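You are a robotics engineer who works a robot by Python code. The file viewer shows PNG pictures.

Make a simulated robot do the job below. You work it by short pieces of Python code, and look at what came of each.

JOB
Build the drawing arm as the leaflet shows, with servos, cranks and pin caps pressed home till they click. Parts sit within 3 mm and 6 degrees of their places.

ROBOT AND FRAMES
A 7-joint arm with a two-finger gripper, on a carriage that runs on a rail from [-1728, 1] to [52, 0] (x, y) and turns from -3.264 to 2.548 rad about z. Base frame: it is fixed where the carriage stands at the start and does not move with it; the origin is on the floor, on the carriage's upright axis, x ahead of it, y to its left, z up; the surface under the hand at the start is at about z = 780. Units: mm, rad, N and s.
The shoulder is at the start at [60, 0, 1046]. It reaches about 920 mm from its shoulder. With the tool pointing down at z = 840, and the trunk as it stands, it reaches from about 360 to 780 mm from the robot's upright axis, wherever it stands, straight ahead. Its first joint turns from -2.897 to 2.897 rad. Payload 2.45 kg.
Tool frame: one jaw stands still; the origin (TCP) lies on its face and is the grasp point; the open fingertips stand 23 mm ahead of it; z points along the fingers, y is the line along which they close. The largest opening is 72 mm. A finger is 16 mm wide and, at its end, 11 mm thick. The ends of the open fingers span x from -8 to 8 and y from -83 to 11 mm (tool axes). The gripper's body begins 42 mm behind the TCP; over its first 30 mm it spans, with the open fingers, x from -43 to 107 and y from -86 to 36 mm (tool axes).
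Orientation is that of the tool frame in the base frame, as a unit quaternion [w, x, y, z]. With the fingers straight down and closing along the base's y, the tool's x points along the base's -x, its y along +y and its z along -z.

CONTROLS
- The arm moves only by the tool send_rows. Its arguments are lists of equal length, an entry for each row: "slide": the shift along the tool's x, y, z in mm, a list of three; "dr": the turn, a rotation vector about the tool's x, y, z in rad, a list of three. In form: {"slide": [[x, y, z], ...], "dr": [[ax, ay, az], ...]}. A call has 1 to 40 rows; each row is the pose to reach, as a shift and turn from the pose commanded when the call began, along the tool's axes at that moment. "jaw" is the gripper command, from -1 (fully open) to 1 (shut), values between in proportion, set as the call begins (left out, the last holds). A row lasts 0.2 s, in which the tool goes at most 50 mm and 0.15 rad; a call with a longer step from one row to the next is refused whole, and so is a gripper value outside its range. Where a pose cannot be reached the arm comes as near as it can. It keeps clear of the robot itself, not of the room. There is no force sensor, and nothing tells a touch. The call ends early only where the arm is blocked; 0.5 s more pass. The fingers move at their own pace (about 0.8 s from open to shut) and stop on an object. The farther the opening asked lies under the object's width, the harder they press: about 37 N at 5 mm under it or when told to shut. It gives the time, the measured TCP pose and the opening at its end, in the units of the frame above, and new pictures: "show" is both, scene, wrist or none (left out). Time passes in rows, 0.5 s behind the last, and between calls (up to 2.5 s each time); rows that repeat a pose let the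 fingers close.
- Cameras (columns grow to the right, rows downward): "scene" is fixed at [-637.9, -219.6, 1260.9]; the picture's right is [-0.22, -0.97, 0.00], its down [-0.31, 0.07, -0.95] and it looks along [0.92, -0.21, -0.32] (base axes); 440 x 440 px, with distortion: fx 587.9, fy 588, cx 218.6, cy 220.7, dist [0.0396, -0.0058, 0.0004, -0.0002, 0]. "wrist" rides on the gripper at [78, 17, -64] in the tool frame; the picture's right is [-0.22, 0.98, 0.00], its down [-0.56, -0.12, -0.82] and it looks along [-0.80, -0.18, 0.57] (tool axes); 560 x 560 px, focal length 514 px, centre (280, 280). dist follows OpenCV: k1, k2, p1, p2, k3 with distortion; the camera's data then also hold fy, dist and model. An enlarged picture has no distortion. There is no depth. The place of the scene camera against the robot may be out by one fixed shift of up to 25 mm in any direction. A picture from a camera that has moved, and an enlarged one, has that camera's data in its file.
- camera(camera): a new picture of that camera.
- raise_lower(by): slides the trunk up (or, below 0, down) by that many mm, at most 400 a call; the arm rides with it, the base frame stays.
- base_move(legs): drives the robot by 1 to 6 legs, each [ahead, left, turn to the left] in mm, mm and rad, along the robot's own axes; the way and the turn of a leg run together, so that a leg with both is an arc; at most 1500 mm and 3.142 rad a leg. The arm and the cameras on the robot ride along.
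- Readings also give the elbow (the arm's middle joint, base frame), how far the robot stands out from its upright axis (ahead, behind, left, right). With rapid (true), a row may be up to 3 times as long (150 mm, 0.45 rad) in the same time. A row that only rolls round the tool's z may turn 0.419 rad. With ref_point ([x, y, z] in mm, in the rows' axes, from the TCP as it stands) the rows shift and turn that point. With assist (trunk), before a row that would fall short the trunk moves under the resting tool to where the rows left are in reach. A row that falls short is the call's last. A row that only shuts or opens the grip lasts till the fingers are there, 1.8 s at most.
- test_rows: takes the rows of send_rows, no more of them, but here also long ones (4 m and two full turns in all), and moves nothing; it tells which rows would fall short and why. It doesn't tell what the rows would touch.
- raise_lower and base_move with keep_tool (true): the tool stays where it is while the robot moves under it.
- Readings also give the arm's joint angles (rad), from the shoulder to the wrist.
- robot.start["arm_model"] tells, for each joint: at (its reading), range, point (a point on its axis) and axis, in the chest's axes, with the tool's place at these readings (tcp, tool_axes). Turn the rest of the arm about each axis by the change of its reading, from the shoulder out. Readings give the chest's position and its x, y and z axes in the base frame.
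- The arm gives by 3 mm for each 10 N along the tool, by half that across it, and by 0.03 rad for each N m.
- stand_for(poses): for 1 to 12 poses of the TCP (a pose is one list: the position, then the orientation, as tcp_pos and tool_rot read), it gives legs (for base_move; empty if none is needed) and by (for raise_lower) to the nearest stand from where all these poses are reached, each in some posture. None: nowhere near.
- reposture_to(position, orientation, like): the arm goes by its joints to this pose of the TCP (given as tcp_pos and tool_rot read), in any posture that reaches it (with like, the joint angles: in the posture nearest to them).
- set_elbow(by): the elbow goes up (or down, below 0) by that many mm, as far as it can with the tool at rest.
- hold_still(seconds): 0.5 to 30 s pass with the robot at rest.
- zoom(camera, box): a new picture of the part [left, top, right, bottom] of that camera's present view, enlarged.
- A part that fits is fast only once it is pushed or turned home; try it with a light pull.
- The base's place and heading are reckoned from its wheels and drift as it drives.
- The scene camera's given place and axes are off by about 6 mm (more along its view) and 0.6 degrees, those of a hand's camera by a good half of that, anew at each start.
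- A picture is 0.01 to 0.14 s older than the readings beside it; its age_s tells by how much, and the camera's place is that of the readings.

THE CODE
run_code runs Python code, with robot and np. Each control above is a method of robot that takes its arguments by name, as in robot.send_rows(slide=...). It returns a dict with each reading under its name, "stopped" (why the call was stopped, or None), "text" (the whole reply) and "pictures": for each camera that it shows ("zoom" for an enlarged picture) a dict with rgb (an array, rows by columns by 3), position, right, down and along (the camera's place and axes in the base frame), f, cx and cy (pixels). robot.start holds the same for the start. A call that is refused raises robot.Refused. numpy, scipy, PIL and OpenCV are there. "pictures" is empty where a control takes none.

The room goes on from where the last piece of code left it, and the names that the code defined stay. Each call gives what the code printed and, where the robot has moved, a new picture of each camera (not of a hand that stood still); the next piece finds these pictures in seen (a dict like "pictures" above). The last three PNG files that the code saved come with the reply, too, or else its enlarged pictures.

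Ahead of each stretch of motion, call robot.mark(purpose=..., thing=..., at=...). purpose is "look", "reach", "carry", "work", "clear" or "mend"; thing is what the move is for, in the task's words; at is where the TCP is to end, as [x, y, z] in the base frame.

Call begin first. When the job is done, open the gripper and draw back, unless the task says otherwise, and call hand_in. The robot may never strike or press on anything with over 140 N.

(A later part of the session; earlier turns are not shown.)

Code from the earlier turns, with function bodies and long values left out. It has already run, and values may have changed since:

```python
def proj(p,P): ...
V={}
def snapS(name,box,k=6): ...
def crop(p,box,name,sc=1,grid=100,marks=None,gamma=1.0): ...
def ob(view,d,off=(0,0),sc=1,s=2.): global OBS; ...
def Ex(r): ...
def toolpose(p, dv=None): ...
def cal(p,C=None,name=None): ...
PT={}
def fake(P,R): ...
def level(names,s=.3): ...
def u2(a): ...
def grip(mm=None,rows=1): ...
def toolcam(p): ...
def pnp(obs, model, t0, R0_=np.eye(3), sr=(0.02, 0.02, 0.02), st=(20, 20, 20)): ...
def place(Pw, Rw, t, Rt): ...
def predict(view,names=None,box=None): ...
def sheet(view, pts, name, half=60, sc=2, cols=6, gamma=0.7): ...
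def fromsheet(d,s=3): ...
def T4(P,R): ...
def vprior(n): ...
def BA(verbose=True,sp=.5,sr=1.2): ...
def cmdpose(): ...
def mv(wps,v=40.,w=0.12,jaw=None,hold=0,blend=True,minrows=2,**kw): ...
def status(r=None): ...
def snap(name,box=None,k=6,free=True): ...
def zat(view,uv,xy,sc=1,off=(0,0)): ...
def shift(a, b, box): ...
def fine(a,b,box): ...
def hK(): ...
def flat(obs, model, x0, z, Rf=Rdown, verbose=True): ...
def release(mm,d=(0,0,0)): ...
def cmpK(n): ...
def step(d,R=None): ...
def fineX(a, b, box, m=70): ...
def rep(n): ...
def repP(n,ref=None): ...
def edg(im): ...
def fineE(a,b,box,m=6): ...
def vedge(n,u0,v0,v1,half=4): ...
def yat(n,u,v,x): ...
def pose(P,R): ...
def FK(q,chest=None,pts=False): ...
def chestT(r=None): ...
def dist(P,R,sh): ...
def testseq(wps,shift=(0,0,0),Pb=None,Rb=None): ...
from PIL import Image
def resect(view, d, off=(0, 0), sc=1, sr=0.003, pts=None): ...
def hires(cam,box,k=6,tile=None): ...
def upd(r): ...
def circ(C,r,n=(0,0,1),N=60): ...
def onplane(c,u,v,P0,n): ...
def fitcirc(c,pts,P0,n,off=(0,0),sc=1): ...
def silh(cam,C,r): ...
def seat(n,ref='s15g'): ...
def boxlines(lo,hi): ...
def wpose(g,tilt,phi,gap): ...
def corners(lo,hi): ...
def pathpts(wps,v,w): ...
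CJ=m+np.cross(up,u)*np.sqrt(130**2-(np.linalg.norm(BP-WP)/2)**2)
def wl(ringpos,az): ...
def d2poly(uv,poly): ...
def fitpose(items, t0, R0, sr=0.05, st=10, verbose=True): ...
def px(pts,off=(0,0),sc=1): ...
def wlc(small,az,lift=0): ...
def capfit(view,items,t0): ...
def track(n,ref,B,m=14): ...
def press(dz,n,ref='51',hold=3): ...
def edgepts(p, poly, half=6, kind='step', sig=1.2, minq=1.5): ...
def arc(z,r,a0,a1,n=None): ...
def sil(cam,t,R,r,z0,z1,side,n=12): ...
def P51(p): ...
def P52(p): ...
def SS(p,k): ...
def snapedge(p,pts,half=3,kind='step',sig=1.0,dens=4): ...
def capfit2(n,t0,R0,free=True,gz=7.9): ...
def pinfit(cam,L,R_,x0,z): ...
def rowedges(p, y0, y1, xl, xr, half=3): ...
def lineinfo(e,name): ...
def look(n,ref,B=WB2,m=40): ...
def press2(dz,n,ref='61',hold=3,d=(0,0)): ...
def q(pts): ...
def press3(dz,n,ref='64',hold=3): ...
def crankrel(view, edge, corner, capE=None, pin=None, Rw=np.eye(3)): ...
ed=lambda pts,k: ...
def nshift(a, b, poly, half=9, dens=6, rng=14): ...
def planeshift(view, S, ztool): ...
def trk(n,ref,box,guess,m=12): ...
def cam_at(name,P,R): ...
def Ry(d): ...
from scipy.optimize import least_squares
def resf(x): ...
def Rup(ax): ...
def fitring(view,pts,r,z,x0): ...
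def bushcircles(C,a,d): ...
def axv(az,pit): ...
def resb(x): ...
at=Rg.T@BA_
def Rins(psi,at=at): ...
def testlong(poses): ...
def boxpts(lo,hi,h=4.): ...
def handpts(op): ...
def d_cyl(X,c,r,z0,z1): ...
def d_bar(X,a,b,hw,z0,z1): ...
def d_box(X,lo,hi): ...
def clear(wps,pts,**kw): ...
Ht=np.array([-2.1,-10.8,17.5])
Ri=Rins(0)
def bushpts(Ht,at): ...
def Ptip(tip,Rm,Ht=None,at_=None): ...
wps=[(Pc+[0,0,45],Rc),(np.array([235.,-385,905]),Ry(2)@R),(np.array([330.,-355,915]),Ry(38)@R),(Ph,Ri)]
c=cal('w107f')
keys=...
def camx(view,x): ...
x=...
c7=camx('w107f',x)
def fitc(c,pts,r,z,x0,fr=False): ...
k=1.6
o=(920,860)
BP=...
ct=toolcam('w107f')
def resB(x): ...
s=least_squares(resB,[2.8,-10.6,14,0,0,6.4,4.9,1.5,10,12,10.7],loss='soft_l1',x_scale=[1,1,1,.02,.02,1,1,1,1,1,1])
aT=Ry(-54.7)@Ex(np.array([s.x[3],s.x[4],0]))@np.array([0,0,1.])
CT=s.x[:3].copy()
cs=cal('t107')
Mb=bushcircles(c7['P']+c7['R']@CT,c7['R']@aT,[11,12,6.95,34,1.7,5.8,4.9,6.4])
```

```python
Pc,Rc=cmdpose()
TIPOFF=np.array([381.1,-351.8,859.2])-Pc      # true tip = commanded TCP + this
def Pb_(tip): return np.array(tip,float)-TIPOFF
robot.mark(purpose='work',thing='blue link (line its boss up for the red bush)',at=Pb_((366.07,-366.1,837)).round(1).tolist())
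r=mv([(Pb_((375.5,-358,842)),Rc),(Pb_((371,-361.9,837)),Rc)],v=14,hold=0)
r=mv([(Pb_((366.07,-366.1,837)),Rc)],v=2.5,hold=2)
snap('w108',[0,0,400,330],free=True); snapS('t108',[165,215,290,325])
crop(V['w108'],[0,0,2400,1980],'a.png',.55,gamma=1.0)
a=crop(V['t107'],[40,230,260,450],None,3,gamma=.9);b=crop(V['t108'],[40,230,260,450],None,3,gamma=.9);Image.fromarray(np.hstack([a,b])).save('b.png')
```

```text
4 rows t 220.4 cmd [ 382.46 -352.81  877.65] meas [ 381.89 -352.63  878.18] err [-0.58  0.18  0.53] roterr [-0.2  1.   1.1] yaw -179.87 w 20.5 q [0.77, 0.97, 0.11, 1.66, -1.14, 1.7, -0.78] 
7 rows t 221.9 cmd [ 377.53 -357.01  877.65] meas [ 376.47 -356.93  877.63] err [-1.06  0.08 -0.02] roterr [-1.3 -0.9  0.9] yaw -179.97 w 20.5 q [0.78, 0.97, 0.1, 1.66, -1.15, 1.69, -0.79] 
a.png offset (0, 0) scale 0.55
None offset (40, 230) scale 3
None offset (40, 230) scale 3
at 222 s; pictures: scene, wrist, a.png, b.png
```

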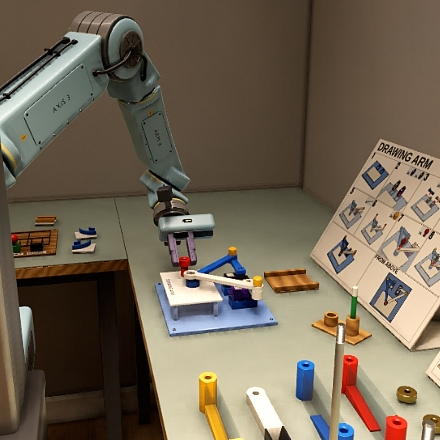

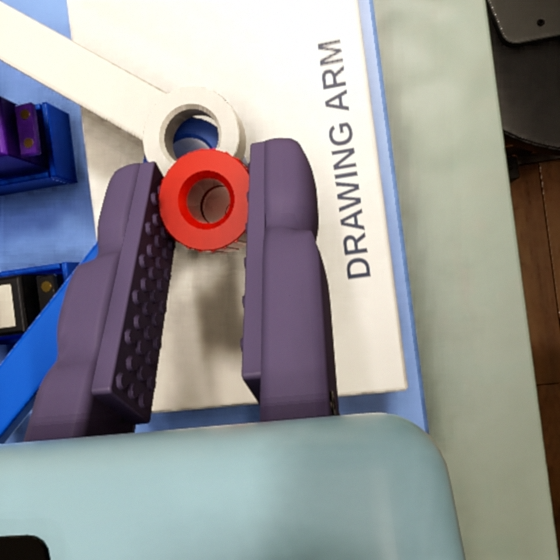

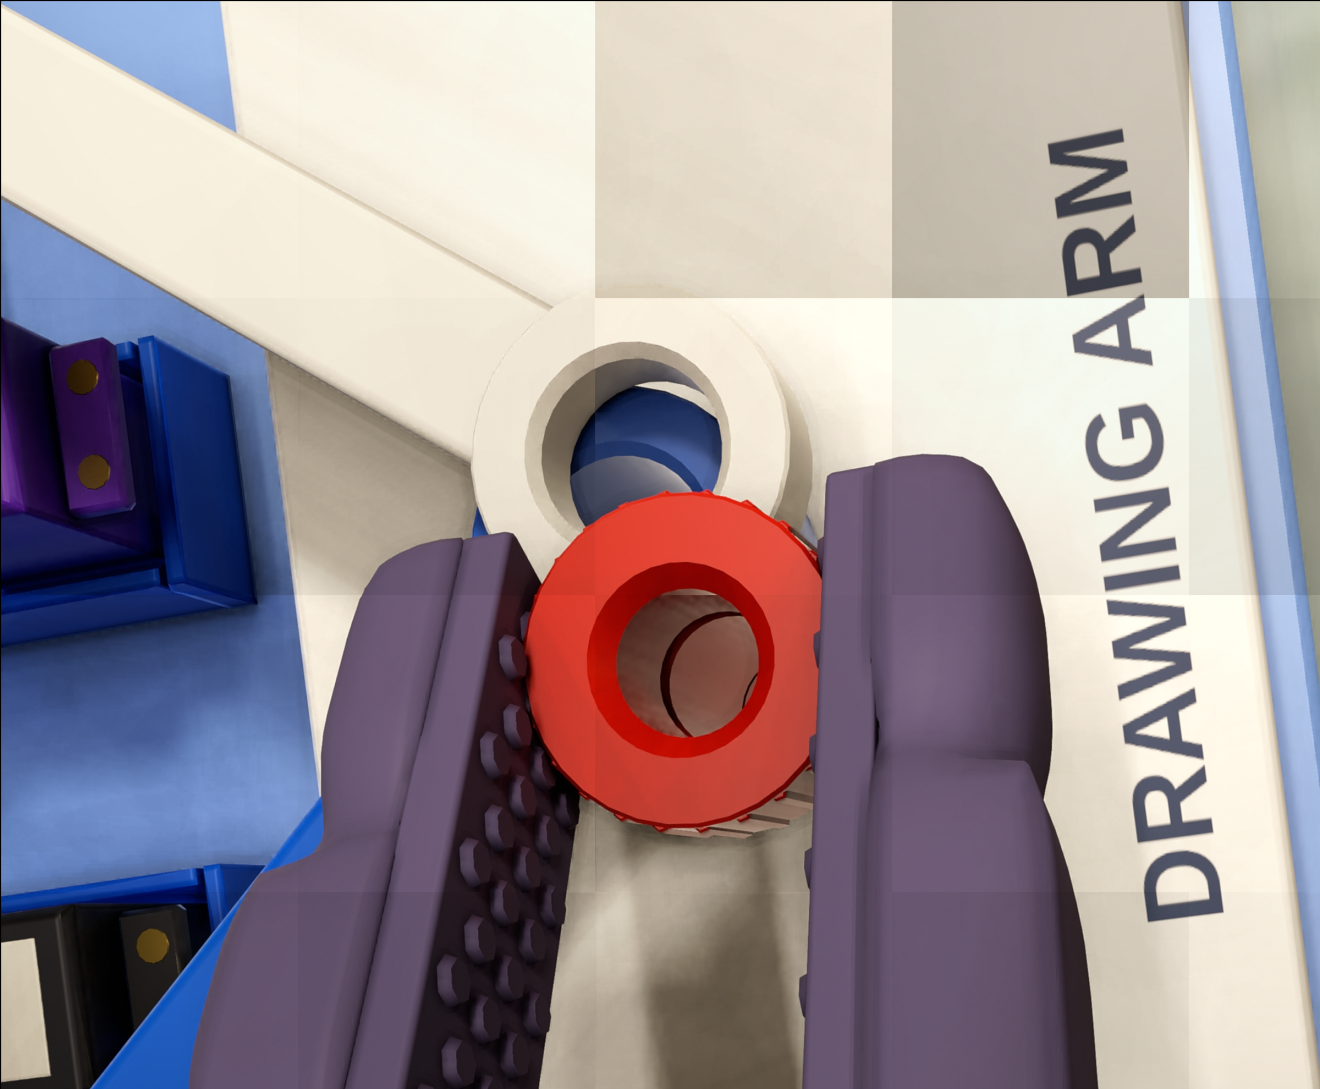

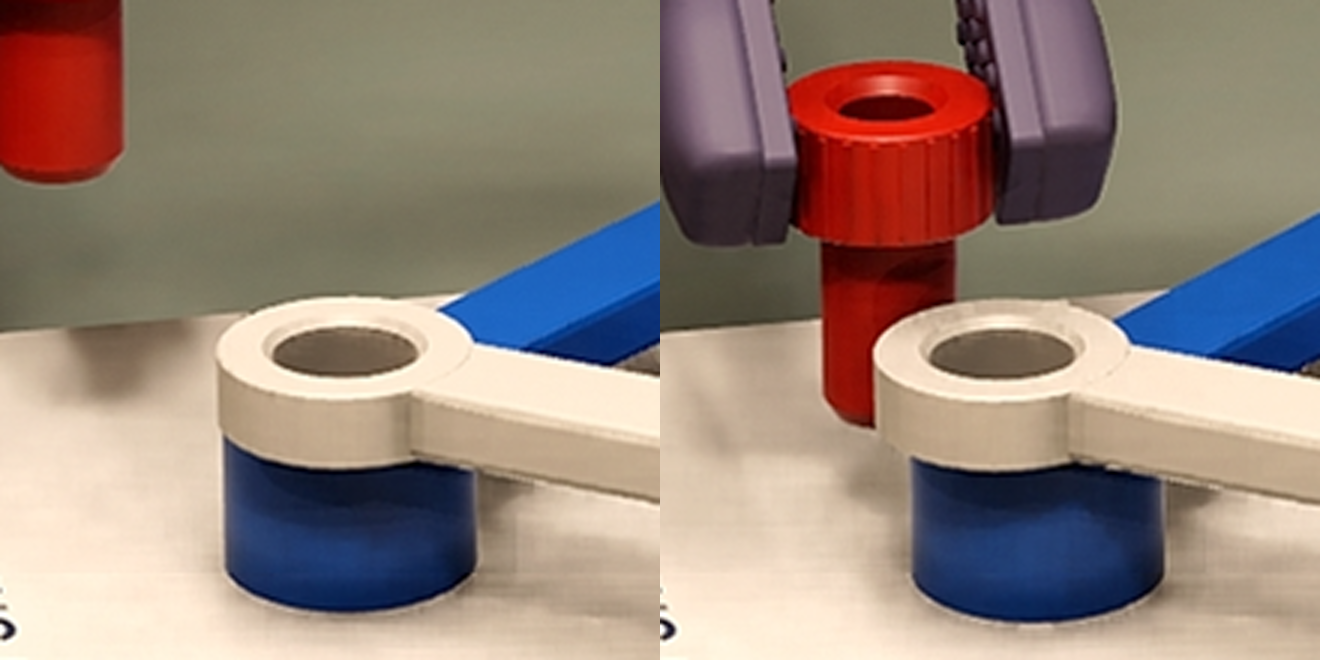

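```python
x=resect('w108',{'Pd1':(93.5,471.5),'Pd2':(82.5,376.5),'Kd2':(152.5,945),'Kl4':(35,937),'Kl1':(50,1075)},sc=.55)
c8=camx('w108',x);print('tip',c8['P']+c8['R']@(CT+34*aT)+[0,0,-.3])
crop(V['w108'],[820,480,1520,1040],'a.png',1.8,gamma=1.0)
for k_,b in {'boss':[118,400,200,436],'ring':[112,326,200,380]}.items(): print(k_,trk('t108','t107',b,(4,2),m=10))
```

```text
shift [ 1.61  0.36 -0.3 ] rot mrad [0.05 0.54 1.28] sd [0.32 0.33 0.45] [2.98 2.59 2.26] 
res [ 1. -1. -1.  1.  1.  1. -1. -1.  1. -0.]
true tool [ 378.44 -356.6   877.34] yaw -179.8180227657164
tip [ 365.61 -366.98  836.57]
a.png offset (820, 480) scale 1.8
boss [9.25 3.5  0.96]
ring [-0.5   0.75  0.88]
at 222 s; pictures: a.png
```

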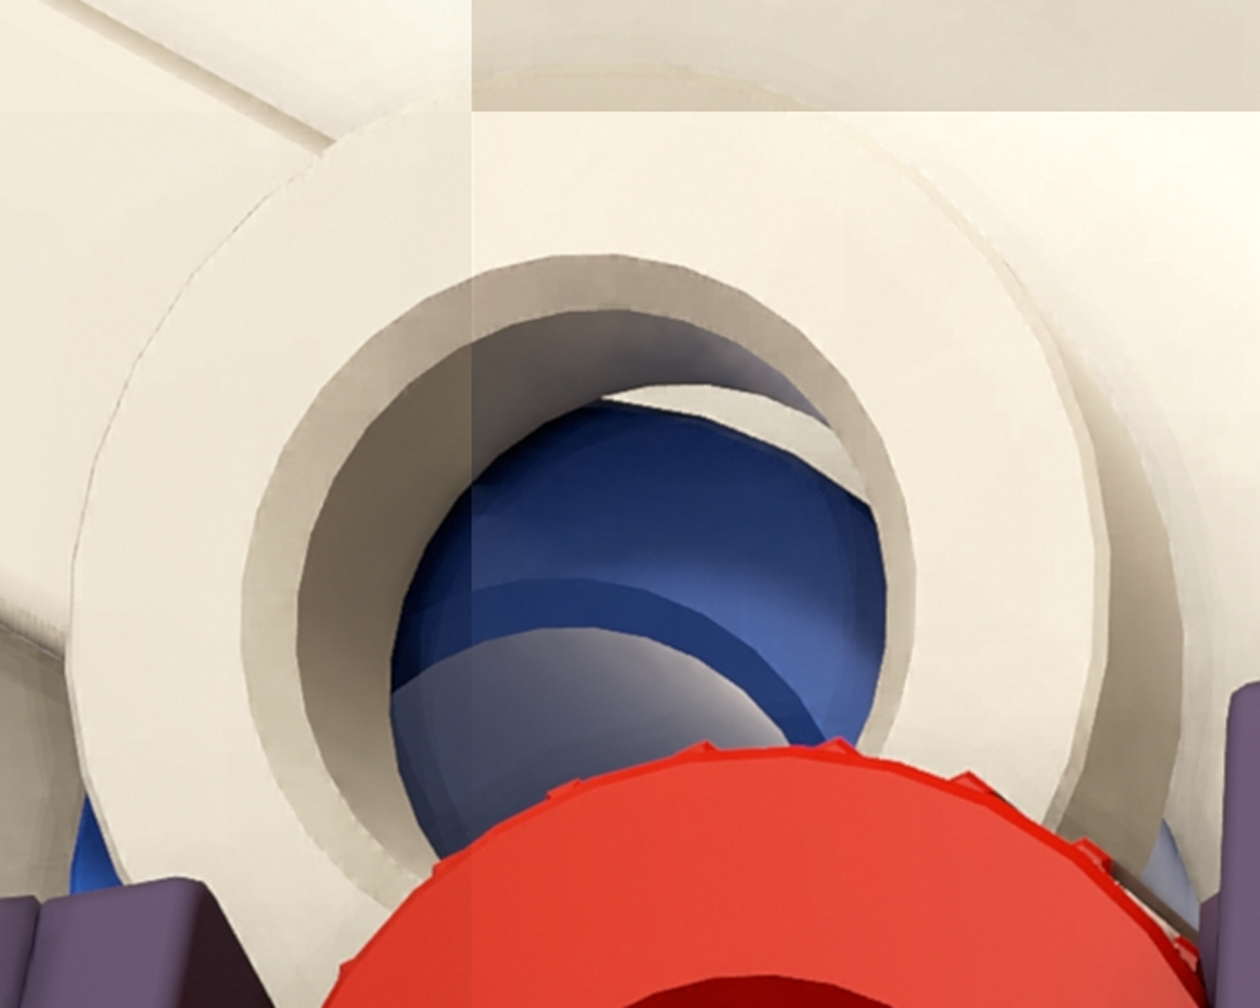

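```python
o=(820,480);k=1.8
print('ring chamfer',fitc(c8,px([(242,610),(262,490),(325,375),(430,295),(540,259),(620,254),(740,290),(840,385),(905,500),(916,590),(895,710),(270,765),(330,860)],o,k),8.4,851.3,(346,-375)))
rh_=fitc(c8,px([(297,620),(315,515),(375,415),(470,343),(560,313),(630,311),(720,337),(810,408),(873,510),(887,600),(872,700),(322,760),(375,840)],o,k),7.4,850.3,(346,-375));print('ring hole',rh_)
print('ring hole bottom',fitc(c8,px([(391,690),(405,595),(470,485),(550,420),(640,388),(710,385),(790,403),(410,800)],o,k),7.4,843.3,(346,-375)))
print('boss outer',fitc(c8,px([(605,400),(690,416),(790,455),(865,503),(86,800),(72,885)],o,k),13,843.0,(351,-379)))
bc_=fitc(c8,px([(410,615),(480,586),(560,578),(650,592),(730,630),(790,682),(826,738)],o,k),8.4,843.3,(351,-379));print('boss chamfer',bc_)
bh_=fitc(c8,px([(395,690),(460,648),(540,628),(610,629),(690,660),(745,695),(787,740)],o,k),7.4,842.3,(351,-379));print('boss hole',bh_)
for nm,p in(('ring',rh_[0]),('boss',bh_[0])):print(nm,np.linalg.norm(p-[266.7,-477.8]),np.linalg.norm(p-[436.45,-476.75]))
Image.fromarray(np.zeros((8,8,3),np.uint8)).save('a.png')
```

```text
ring chamfer (array([ 345.37, -375.09]), np.float64(1.17))
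ring hole (array([ 345.4 , -375.08]), np.float64(0.72))
ring hole bottom (array([ 345.01, -375.33]), np.float64(0.61))
boss outer (array([ 350.32, -379.29]), np.float64(0.48))
boss chamfer (array([ 350.22, -379.32]), np.float64(0.51))
boss hole (array([ 350.2 , -379.39]), np.float64(0.67))
ring 129.40281449798533 136.48037001708343
boss 129.06114093715428 130.06933574059647
at 222 s; pictures: a.png
```

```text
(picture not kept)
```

```python
Pc,Rc=cmdpose()
TIPOFF=np.array([365.61,-366.98,836.57])-Pc
robot.mark(purpose='carry',thing='red bush',at=Pb_((350.3,-379.3,833)).round(1).tolist())
wps=[(Pb_((367.2,-365.6,842)),Rc),(Pb_((365.5,-366.3,856)),Rc),(Pb_((356,-370.5,859)),Rc),(Pb_((345.3,-375.15,856.5)),Rc),(Pb_((345.3,-375.15,853.3)),Rc)]
RING=[345.3,-375.15];BOSS=[350.25,-379.35]
clear(wps,np.vstack([handpts(21),bushpts(CT+6*aT,aT)]),v=9)
r=mv(wps,v=9,hold=3)
snap('w109',[0,0,400,330],free=True); snapS('t109',[165,215,290,325])
crop(V['w109'],[0,0,2400,1980],'a.png',.55,gamma=1.0)
crop(V['t109'],[60,190,260,450],'b.png',4,gamma=.9);
```

```text
8 rows {'wlink': (2.4, 7), 'blink': (6.0, 0), 'ring': (1.2, 0), 'boss': (-1.0, 0), 'paper': (13.2, 0)}
11 rows t 224.2 cmd [ 357.22 -365.18  894.38] meas [ 356.55 -365.08  895.08] err [-0.67  0.1   0.7 ] roterr [-1.2 -1.4  1.3] yaw -179.94 w 20.5 q [0.8, 0.92, 0.09, 1.71, -1.15, 1.67, -0.81] 
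a.png offset (0, 0) scale 0.55
b.png offset (60, 190) scale 4
at 224 s; pictures: scene, wrist, a.png, b.png
```

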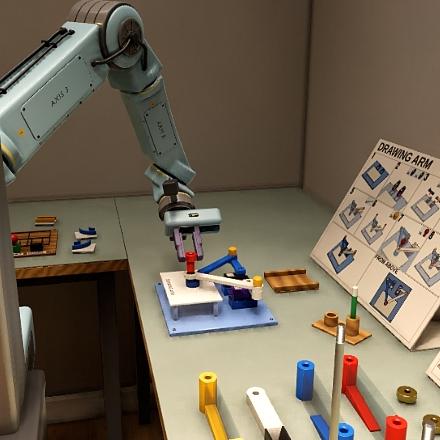

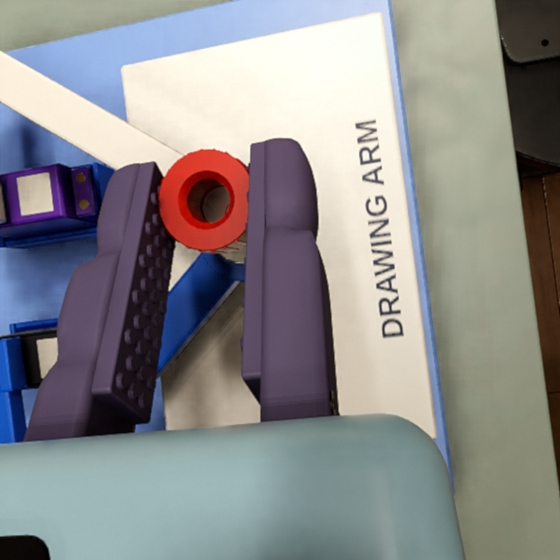

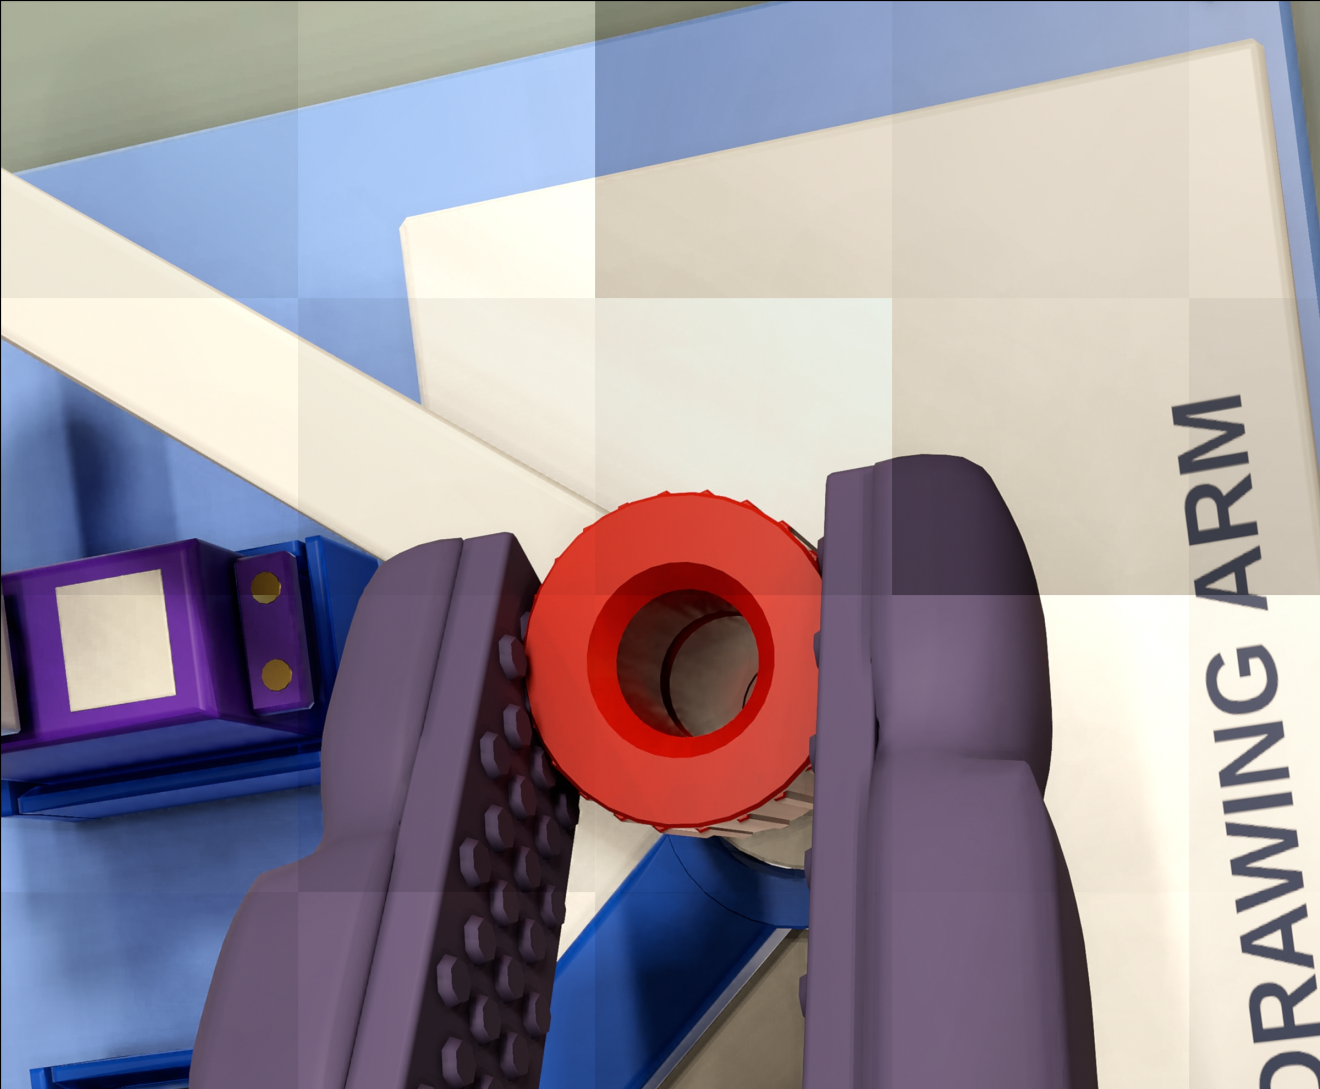

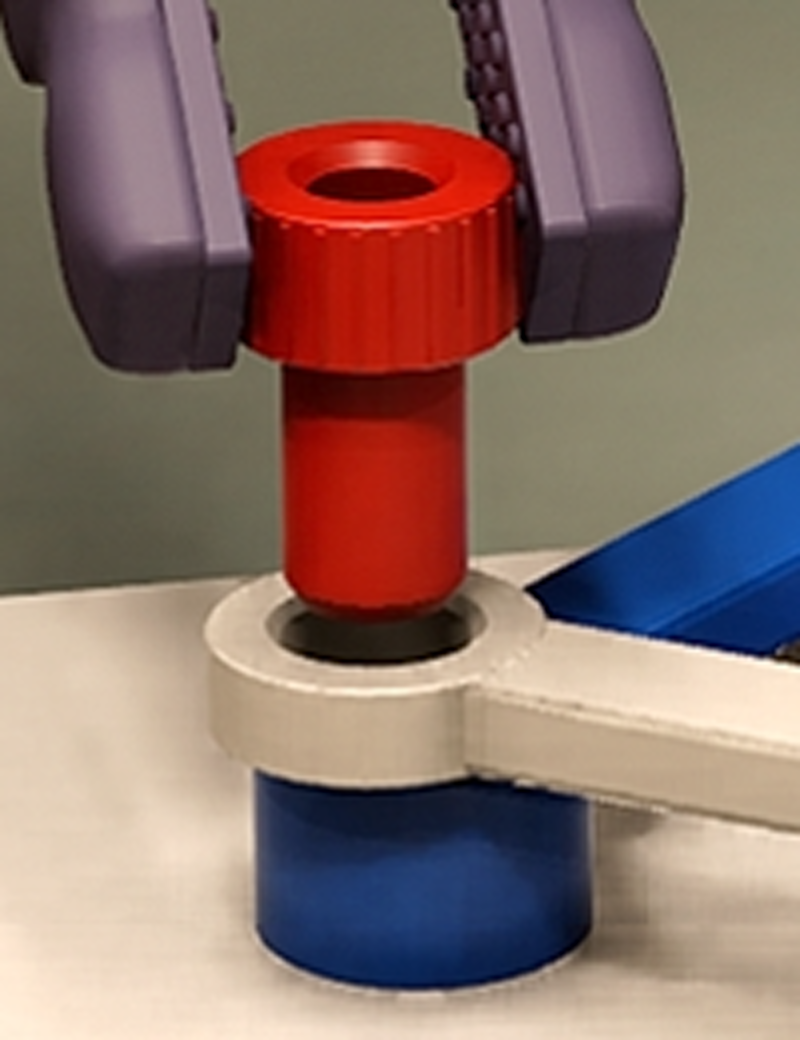

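```python
c=cal('w109')
for k in ['Pl1','Pl2','Pl3','Pl4','Pd1','Pd2','papNL','papNR']: print(k,(proj(c,PT[k])*.55).round(0))
crop(V['w109'],[1250,1400,1550,1750],'a.png',3,gamma=.7);
```

```text
Pl1 [183. 705.]
Pl2 [ 78. 721.]
Pl3 [ 63. 597.]
Pl4 [168. 579.]
Pd1 [284. 685.]
Pd2 [272. 598.]
papNL [1268.   45.]
papNR [413. 229.]
a.png offset (1250, 1400) scale 3
at 224 s; pictures: a.png
```

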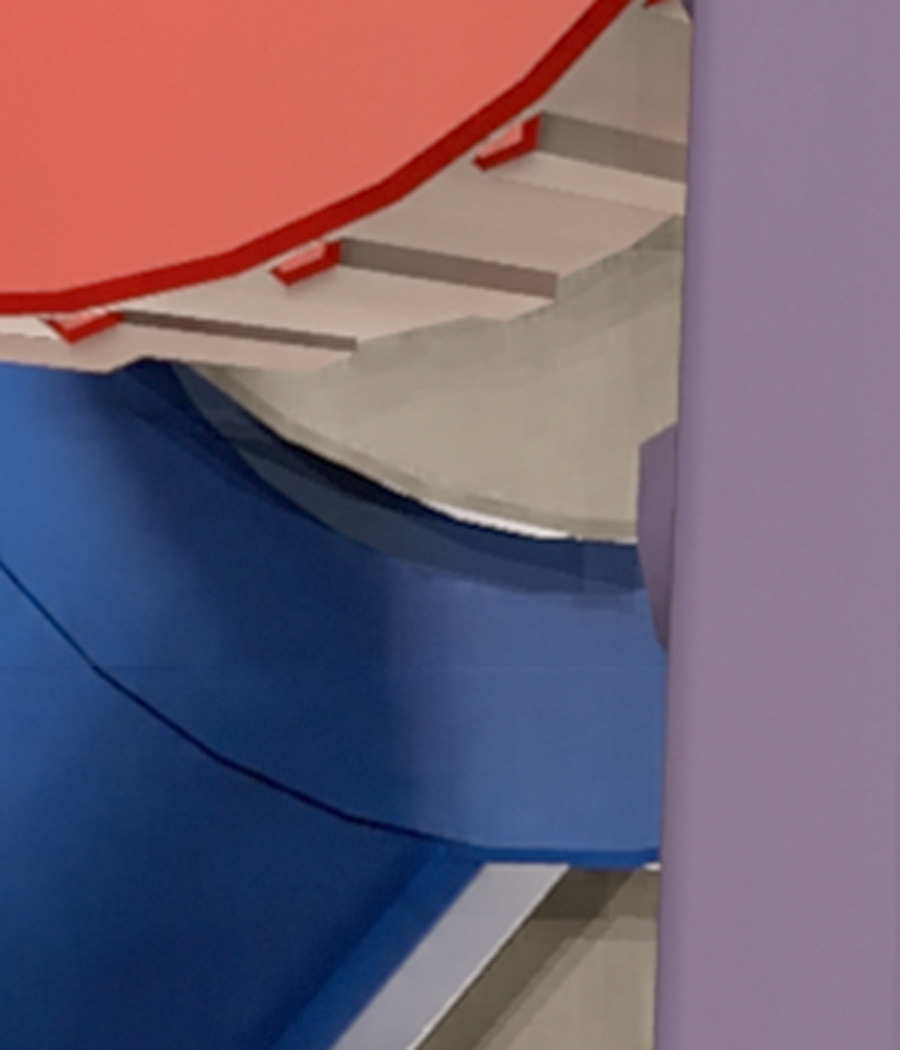

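```python
x=resect('w109',{'Pl1':(176,695),'Pl2':(71,712),'Pl3':(55.5,588),'Pl4':(161,569.5),'Pd1':(276.5,675),'Pd2':(265.5,588)},sc=.55)
c9=camx('w109',x);tip9=c9['P']+c9['R']@(CT+34*aT)+[0,0,-.3];print('tip',tip9,c9['P'])
o=(1250,1400);k=3
rim=px([(190,372),(285,440),(400,492),(470,520),(560,538),(630,544)],o,k)
print('ring rim',fitc(c9,rim,13,851.0,(345.3,-375.1)))
print('boss rim',fitc(c9,px([(10,572),(95,665),(220,760),(345,818),(490,863),(650,868)],o,k),13,843.0,(350.3,-379.3)))
crop(V['w109'],[1250,1400,1550,1750],'a.png',3,gamma=.7,marks=[proj(c9,circ((345.35,-375.1,851.0),13)),proj(c9,circ((350.25,-379.35,843.0),13))]);
```

```text
shift [ 1.08  0.39 -0.47] rot mrad [ 0.09 -0.33 -0.49] sd [0.4  0.61 0.96] [2.94 2.92 2.71] 
res [-0.  0. -0. -0.  1. -1. -1. -1.  0.  1. -0.  1.]
true tool [ 357.85 -364.72  894.37] yaw -179.81316577963432
tip [ 345.06 -375.07  853.58] [ 357.85 -364.72  894.37]
ring rim (array([ 345.38, -375.1 ]), np.float64(0.41))
boss rim (array([ 350.21, -379.05]), np.float64(0.55))
a.png offset (1250, 1400) scale 3
at 224 s; pictures: a.png
```

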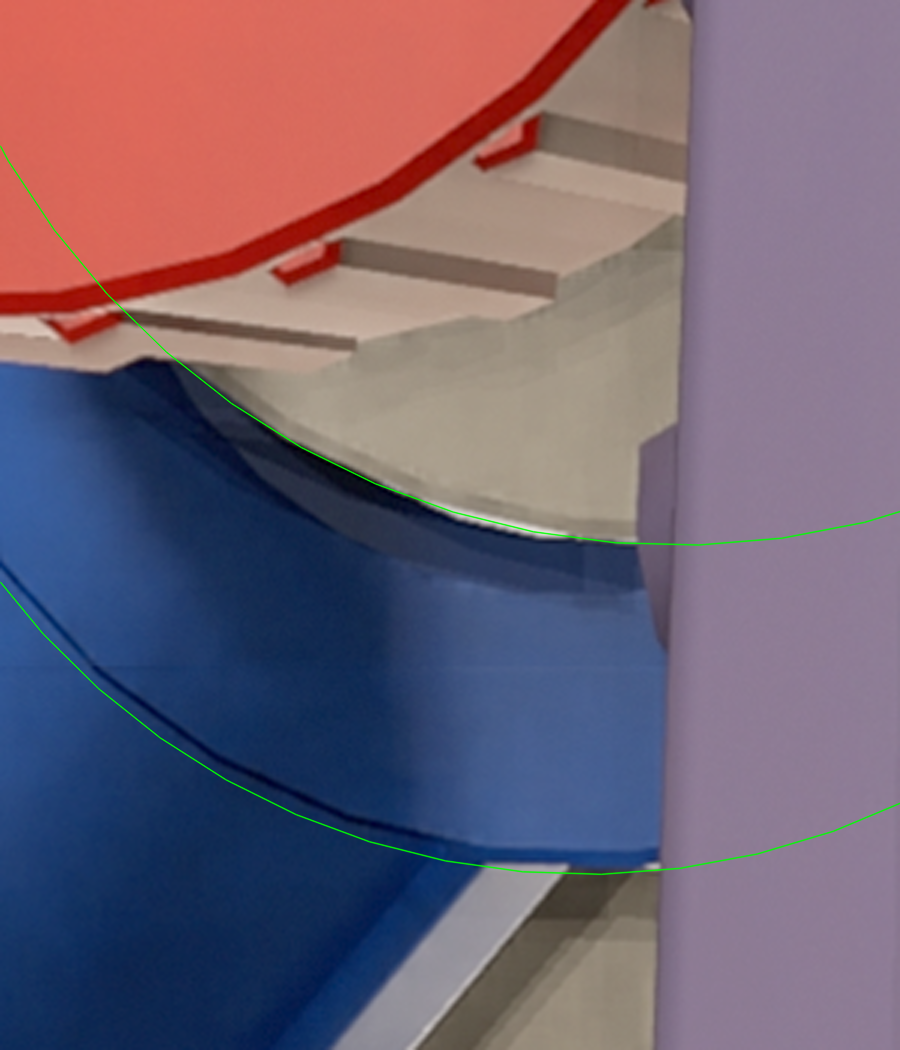

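```python
Pc,Rc=cmdpose();TIPOFF=tip9-Pc;print(TIPOFF)
r=mv([(Pb_((345.4,-375.0,850.5)),Rc),(Pb_((345.4,-375.0,845.8)),Rc)],v=3,hold=1)
snapS('t110',[165,215,290,325])
SV={'pdots':[376,446,408,480],'klabel':[362,345,420,372],'wpost':[518,465,590,512],'bcap':[378,190,432,245]}
def servos(n,ref='t107'): print(n,{k:fineE(ref,n,b,10).round(2).tolist() for k,b in SV.items()})
servos('t110')
snap('w110',[0,0,400,330],free=True)
crop(V['w110'],[0,0,2400,1980],'a.png',.55,gamma=1.0)
crop(V['t110'],[60,190,260,450],'b.png',4,gamma=.9);
```

```text
[-12.16  -9.89 -40.79]
6 rows t 225.5 cmd [ 357.56 -365.11  886.59] meas [ 356.33 -365.4   887.22] err [-1.23 -0.29  0.63] roterr [1.3 2.1 1. ] yaw -179.76 w 20.5 q [0.82, 0.93, 0.1, 1.71, -1.17, 1.67, -0.79] 
t110 {'pdots': [-0.01, -0.04, 1.0], 'klabel': [0.0, -0.01, 1.0], 'wpost': [-0.01, -0.02, 1.0], 'bcap': [-0.04, -0.0, 0.99]}
a.png offset (0, 0) scale 0.55
b.png offset (60, 190) scale 4
at 226 s; pictures: scene, wrist, a.png, b.png
```

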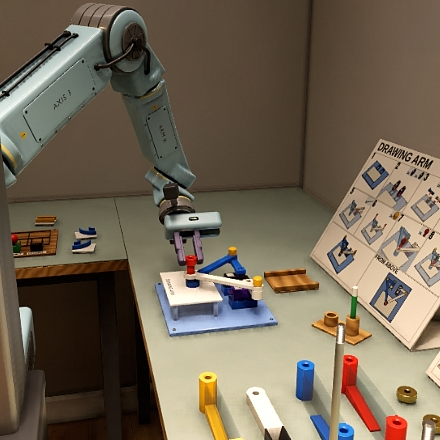

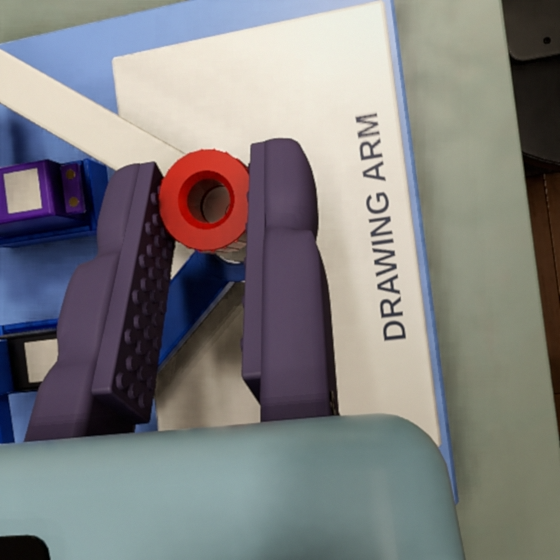

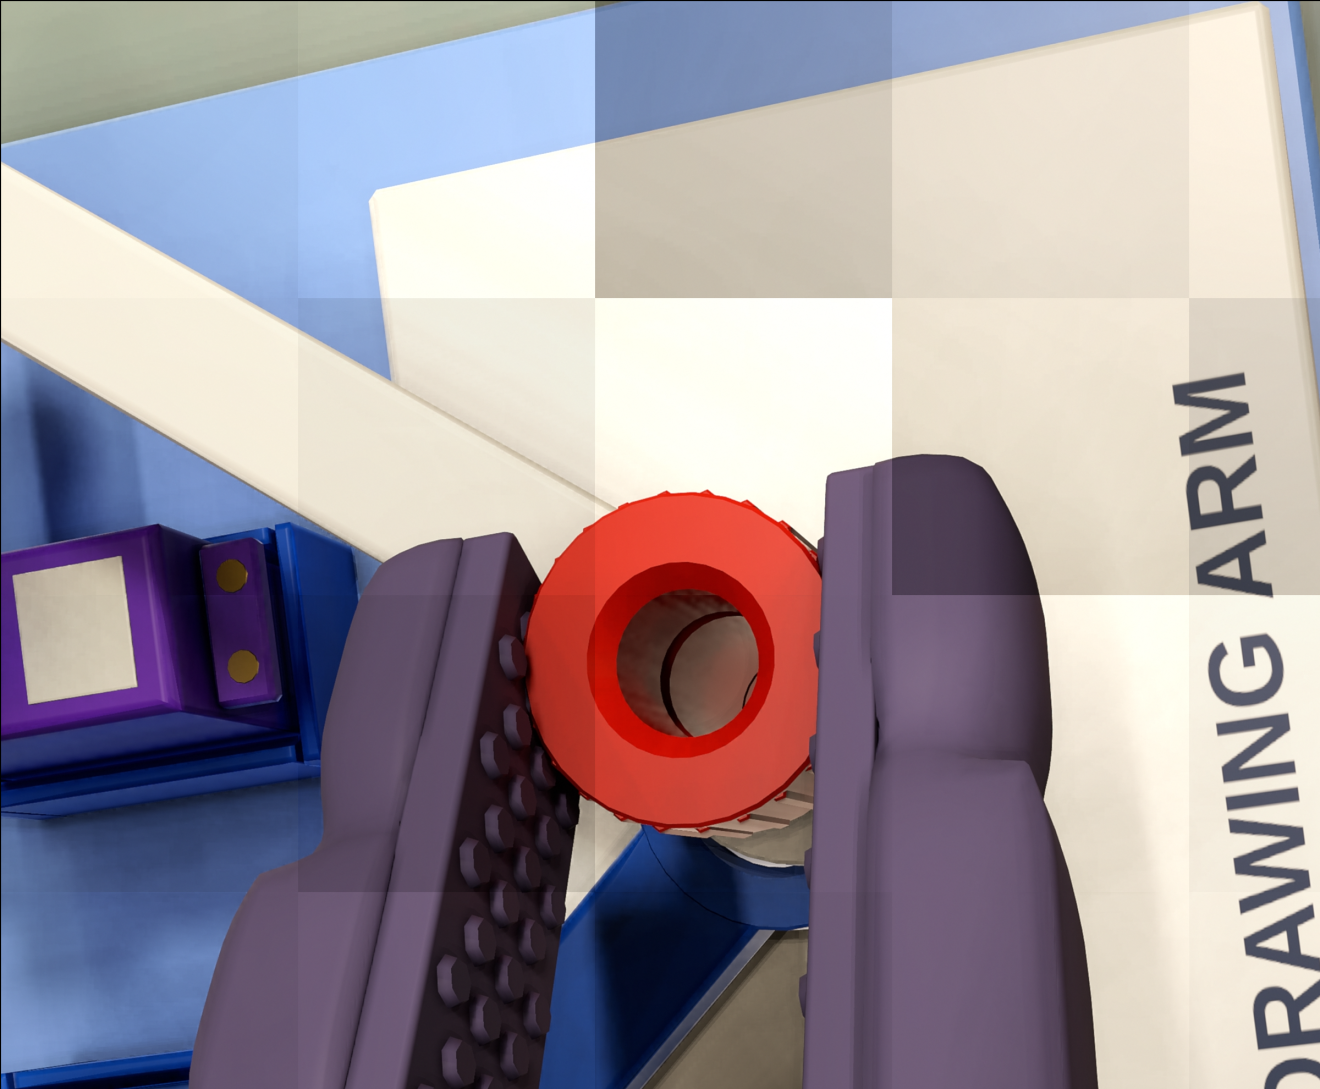

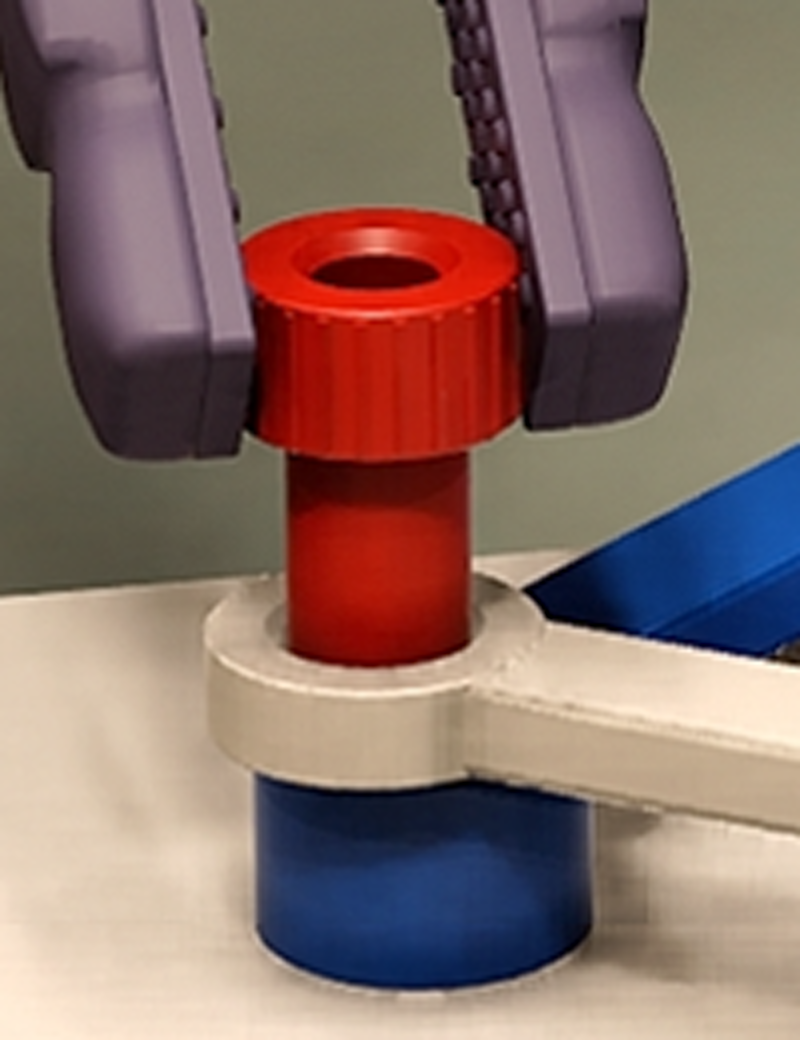

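```python
x=resect('w110',{'Pl1':(137,686.5),'Pl2':(28.5,704),'Pl3':(12.5,575.5),'Pl4':(122,556.5),'Pd1':(243,666),'Pd2':(231.5,576)},sc=.55)
c10=camx('w110',x);tip10=c10['P']+c10['R']@(CT+34*aT)+[0,0,-.3];print('tip',tip10)
Pc,Rc=cmdpose();print(tip10-Pc); TIPOFF=(TIPOFF+(tip10-Pc))/2
r=mv([(Pb_((350.4,-379.1,845.6)),Rc)],v=2.2,hold=2)
snapS('t111',[165,215,290,325]); servos('t111')
snap('w111',[0,0,400,330],free=True)
crop(V['w111'],[0,0,2400,1980],'a.png',.55,gamma=1.0)
crop(V['t111'],[60,190,260,450],'b.png',4,gamma=.9);
```

```text
shift [1.3  0.25 0.41] rot mrad [ 0.03 -0.24 -0.3 ] sd [0.39 0.58 0.9 ] [2.93 2.91 2.69] 
res [ 0.  0. -0.  0.  1. -1. -1. -1.  0.  1. -0.  1.]
true tool [ 358.04 -365.06  887.42] yaw -179.67115493115716
tip [ 345.17 -375.32  846.63]
[-12.39 -10.21 -39.96]
7 rows t 227.0 cmd [ 362.67 -369.05  885.98] meas [ 362.08 -368.72  887.07] err [-0.59  0.34  1.09] roterr [ 0.2 -0.8  2. ] yaw -179.79 w 20.5 q [0.81, 0.94, 0.1, 1.68, -1.17, 1.68, -0.81] 
t111 {'pdots': [-0.01, -0.04, 0.99], 'klabel': [0.03, -0.04, 0.96], 'wpost': [-0.02, -0.02, 1.0], 'bcap': [0.01, -0.0, 0.99]}
a.png offset (0, 0) scale 0.55
b.png offset (60, 190) scale 4
at 227 s; pictures: scene, wrist, a.png, b.png
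```

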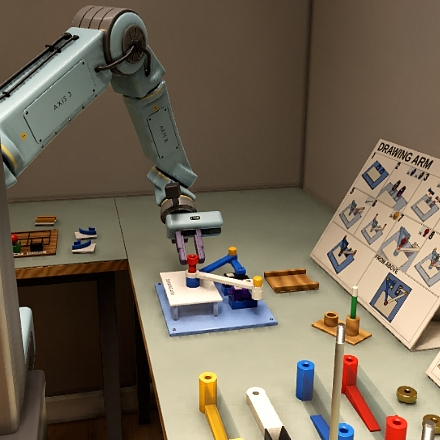

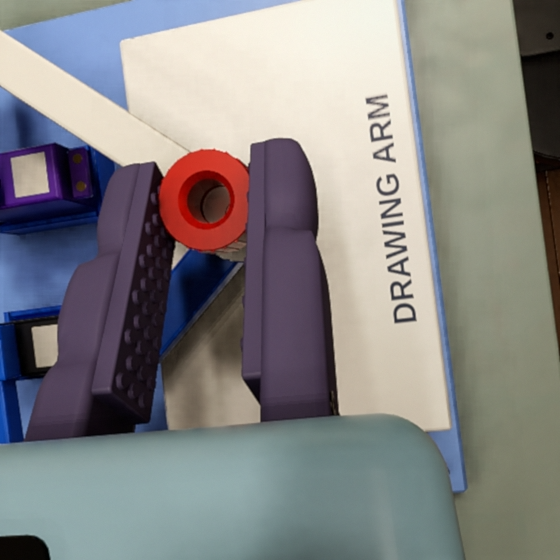

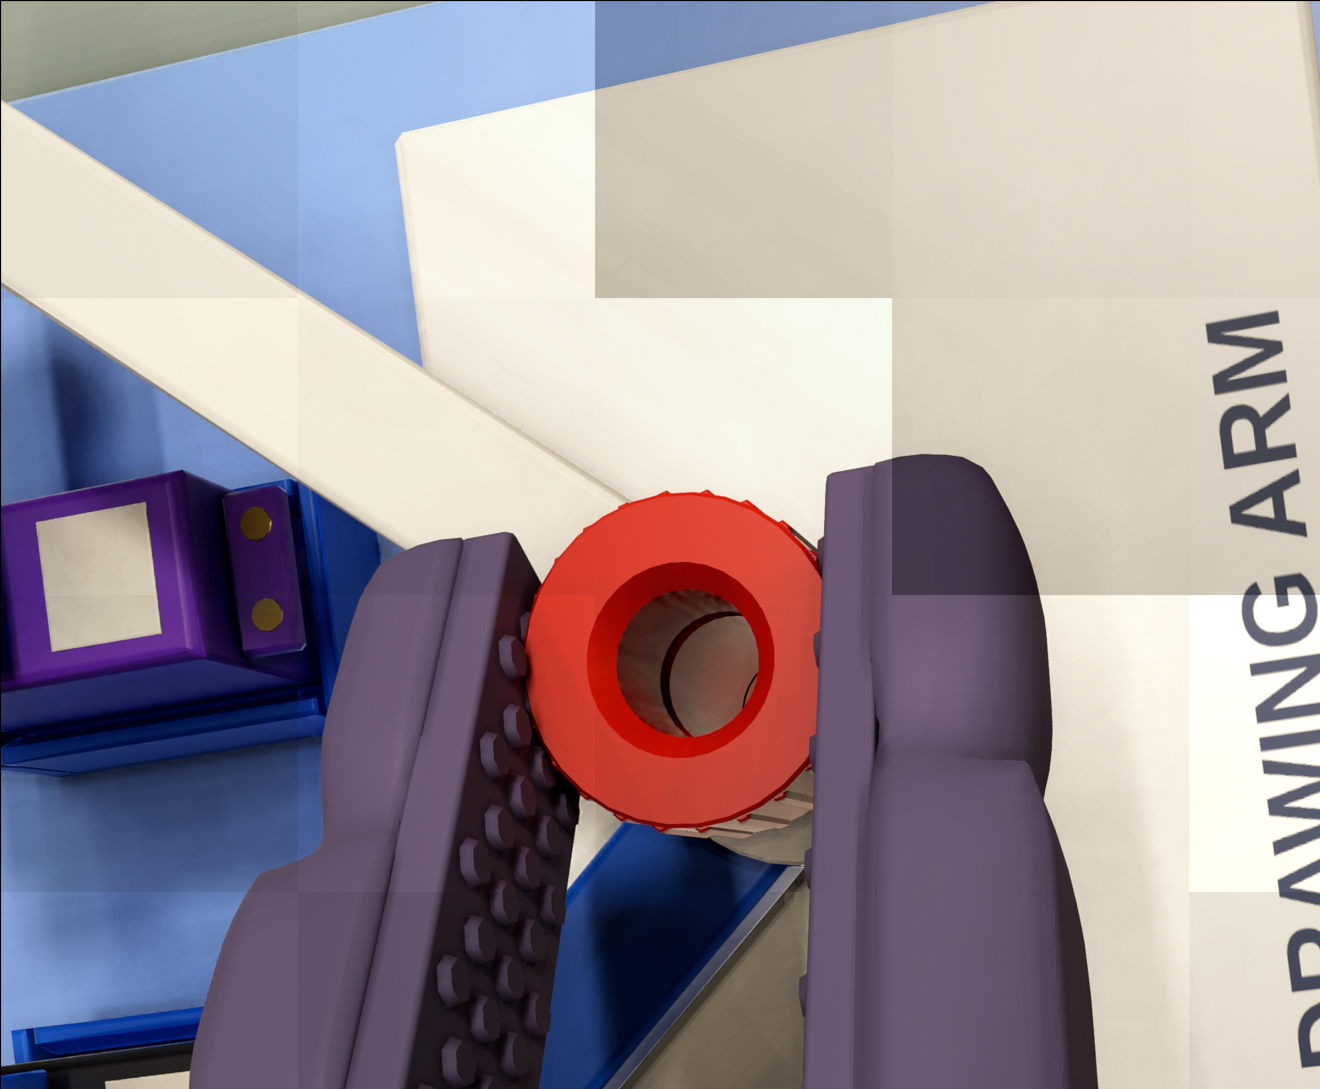

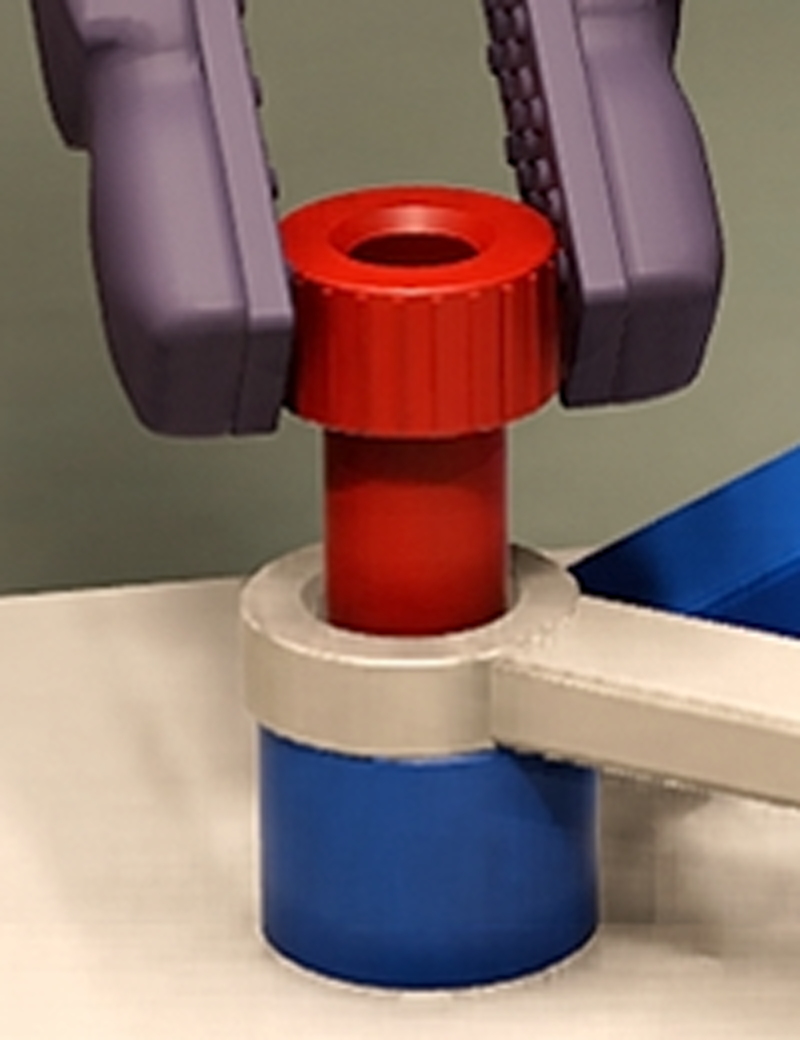

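```python
x=resect('w111',{'Pl1':(161.5,634),'Pl2':(52.5,652),'Pl3':(36,522),'Pl4':(146,503),'Pd1':(267,614.5),'Pd2':(255.5,523)},sc=.55)
c11=camx('w111',x);tip11=c11['P']+c11['R']@(CT+34*aT)+[0,0,-.3];print('tip',tip11)
Pc,Rc=cmdpose();print(tip11-Pc)
print('boss shift px',fineE('t110','t111',[122,405,210,442],10))
crop(V['w111'],[1000,1400,1550,1950],'a.png',2,gamma=.7,marks=[proj(c11,circ((350.25,-379.35,843.0),13)),proj(c11,circ((tip11[0],tip11[1],851.0),13))])
cs=cal('t111');print(proj(cs,np.array([tip11[0],tip11[1],857.])),(416/4+60),proj(cs,np.array([350.25,-379.35,833])),429/4+60)
```

```text
shift [0.66 0.03 0.13] rot mrad [-0.16 -0.6  -0.52] sd [0.39 0.58 0.9 ] [2.94 2.93 2.69] 
res [ 0. -1. -1. -0.  1.  0. -1. -2.  1.  1. -0.  2.]
true tool [ 362.93 -368.8   886.83] yaw -179.85150299882272
tip [ 350.13 -379.14  846.05]
[-12.54 -10.08 -39.93]
boss shift px [1.35 0.   0.98]
a.png offset (1000, 1400) scale 2
[163.96 321.21] 164.0 [165.38 393.8 ] 167.25
at 227 s; pictures: a.png
```

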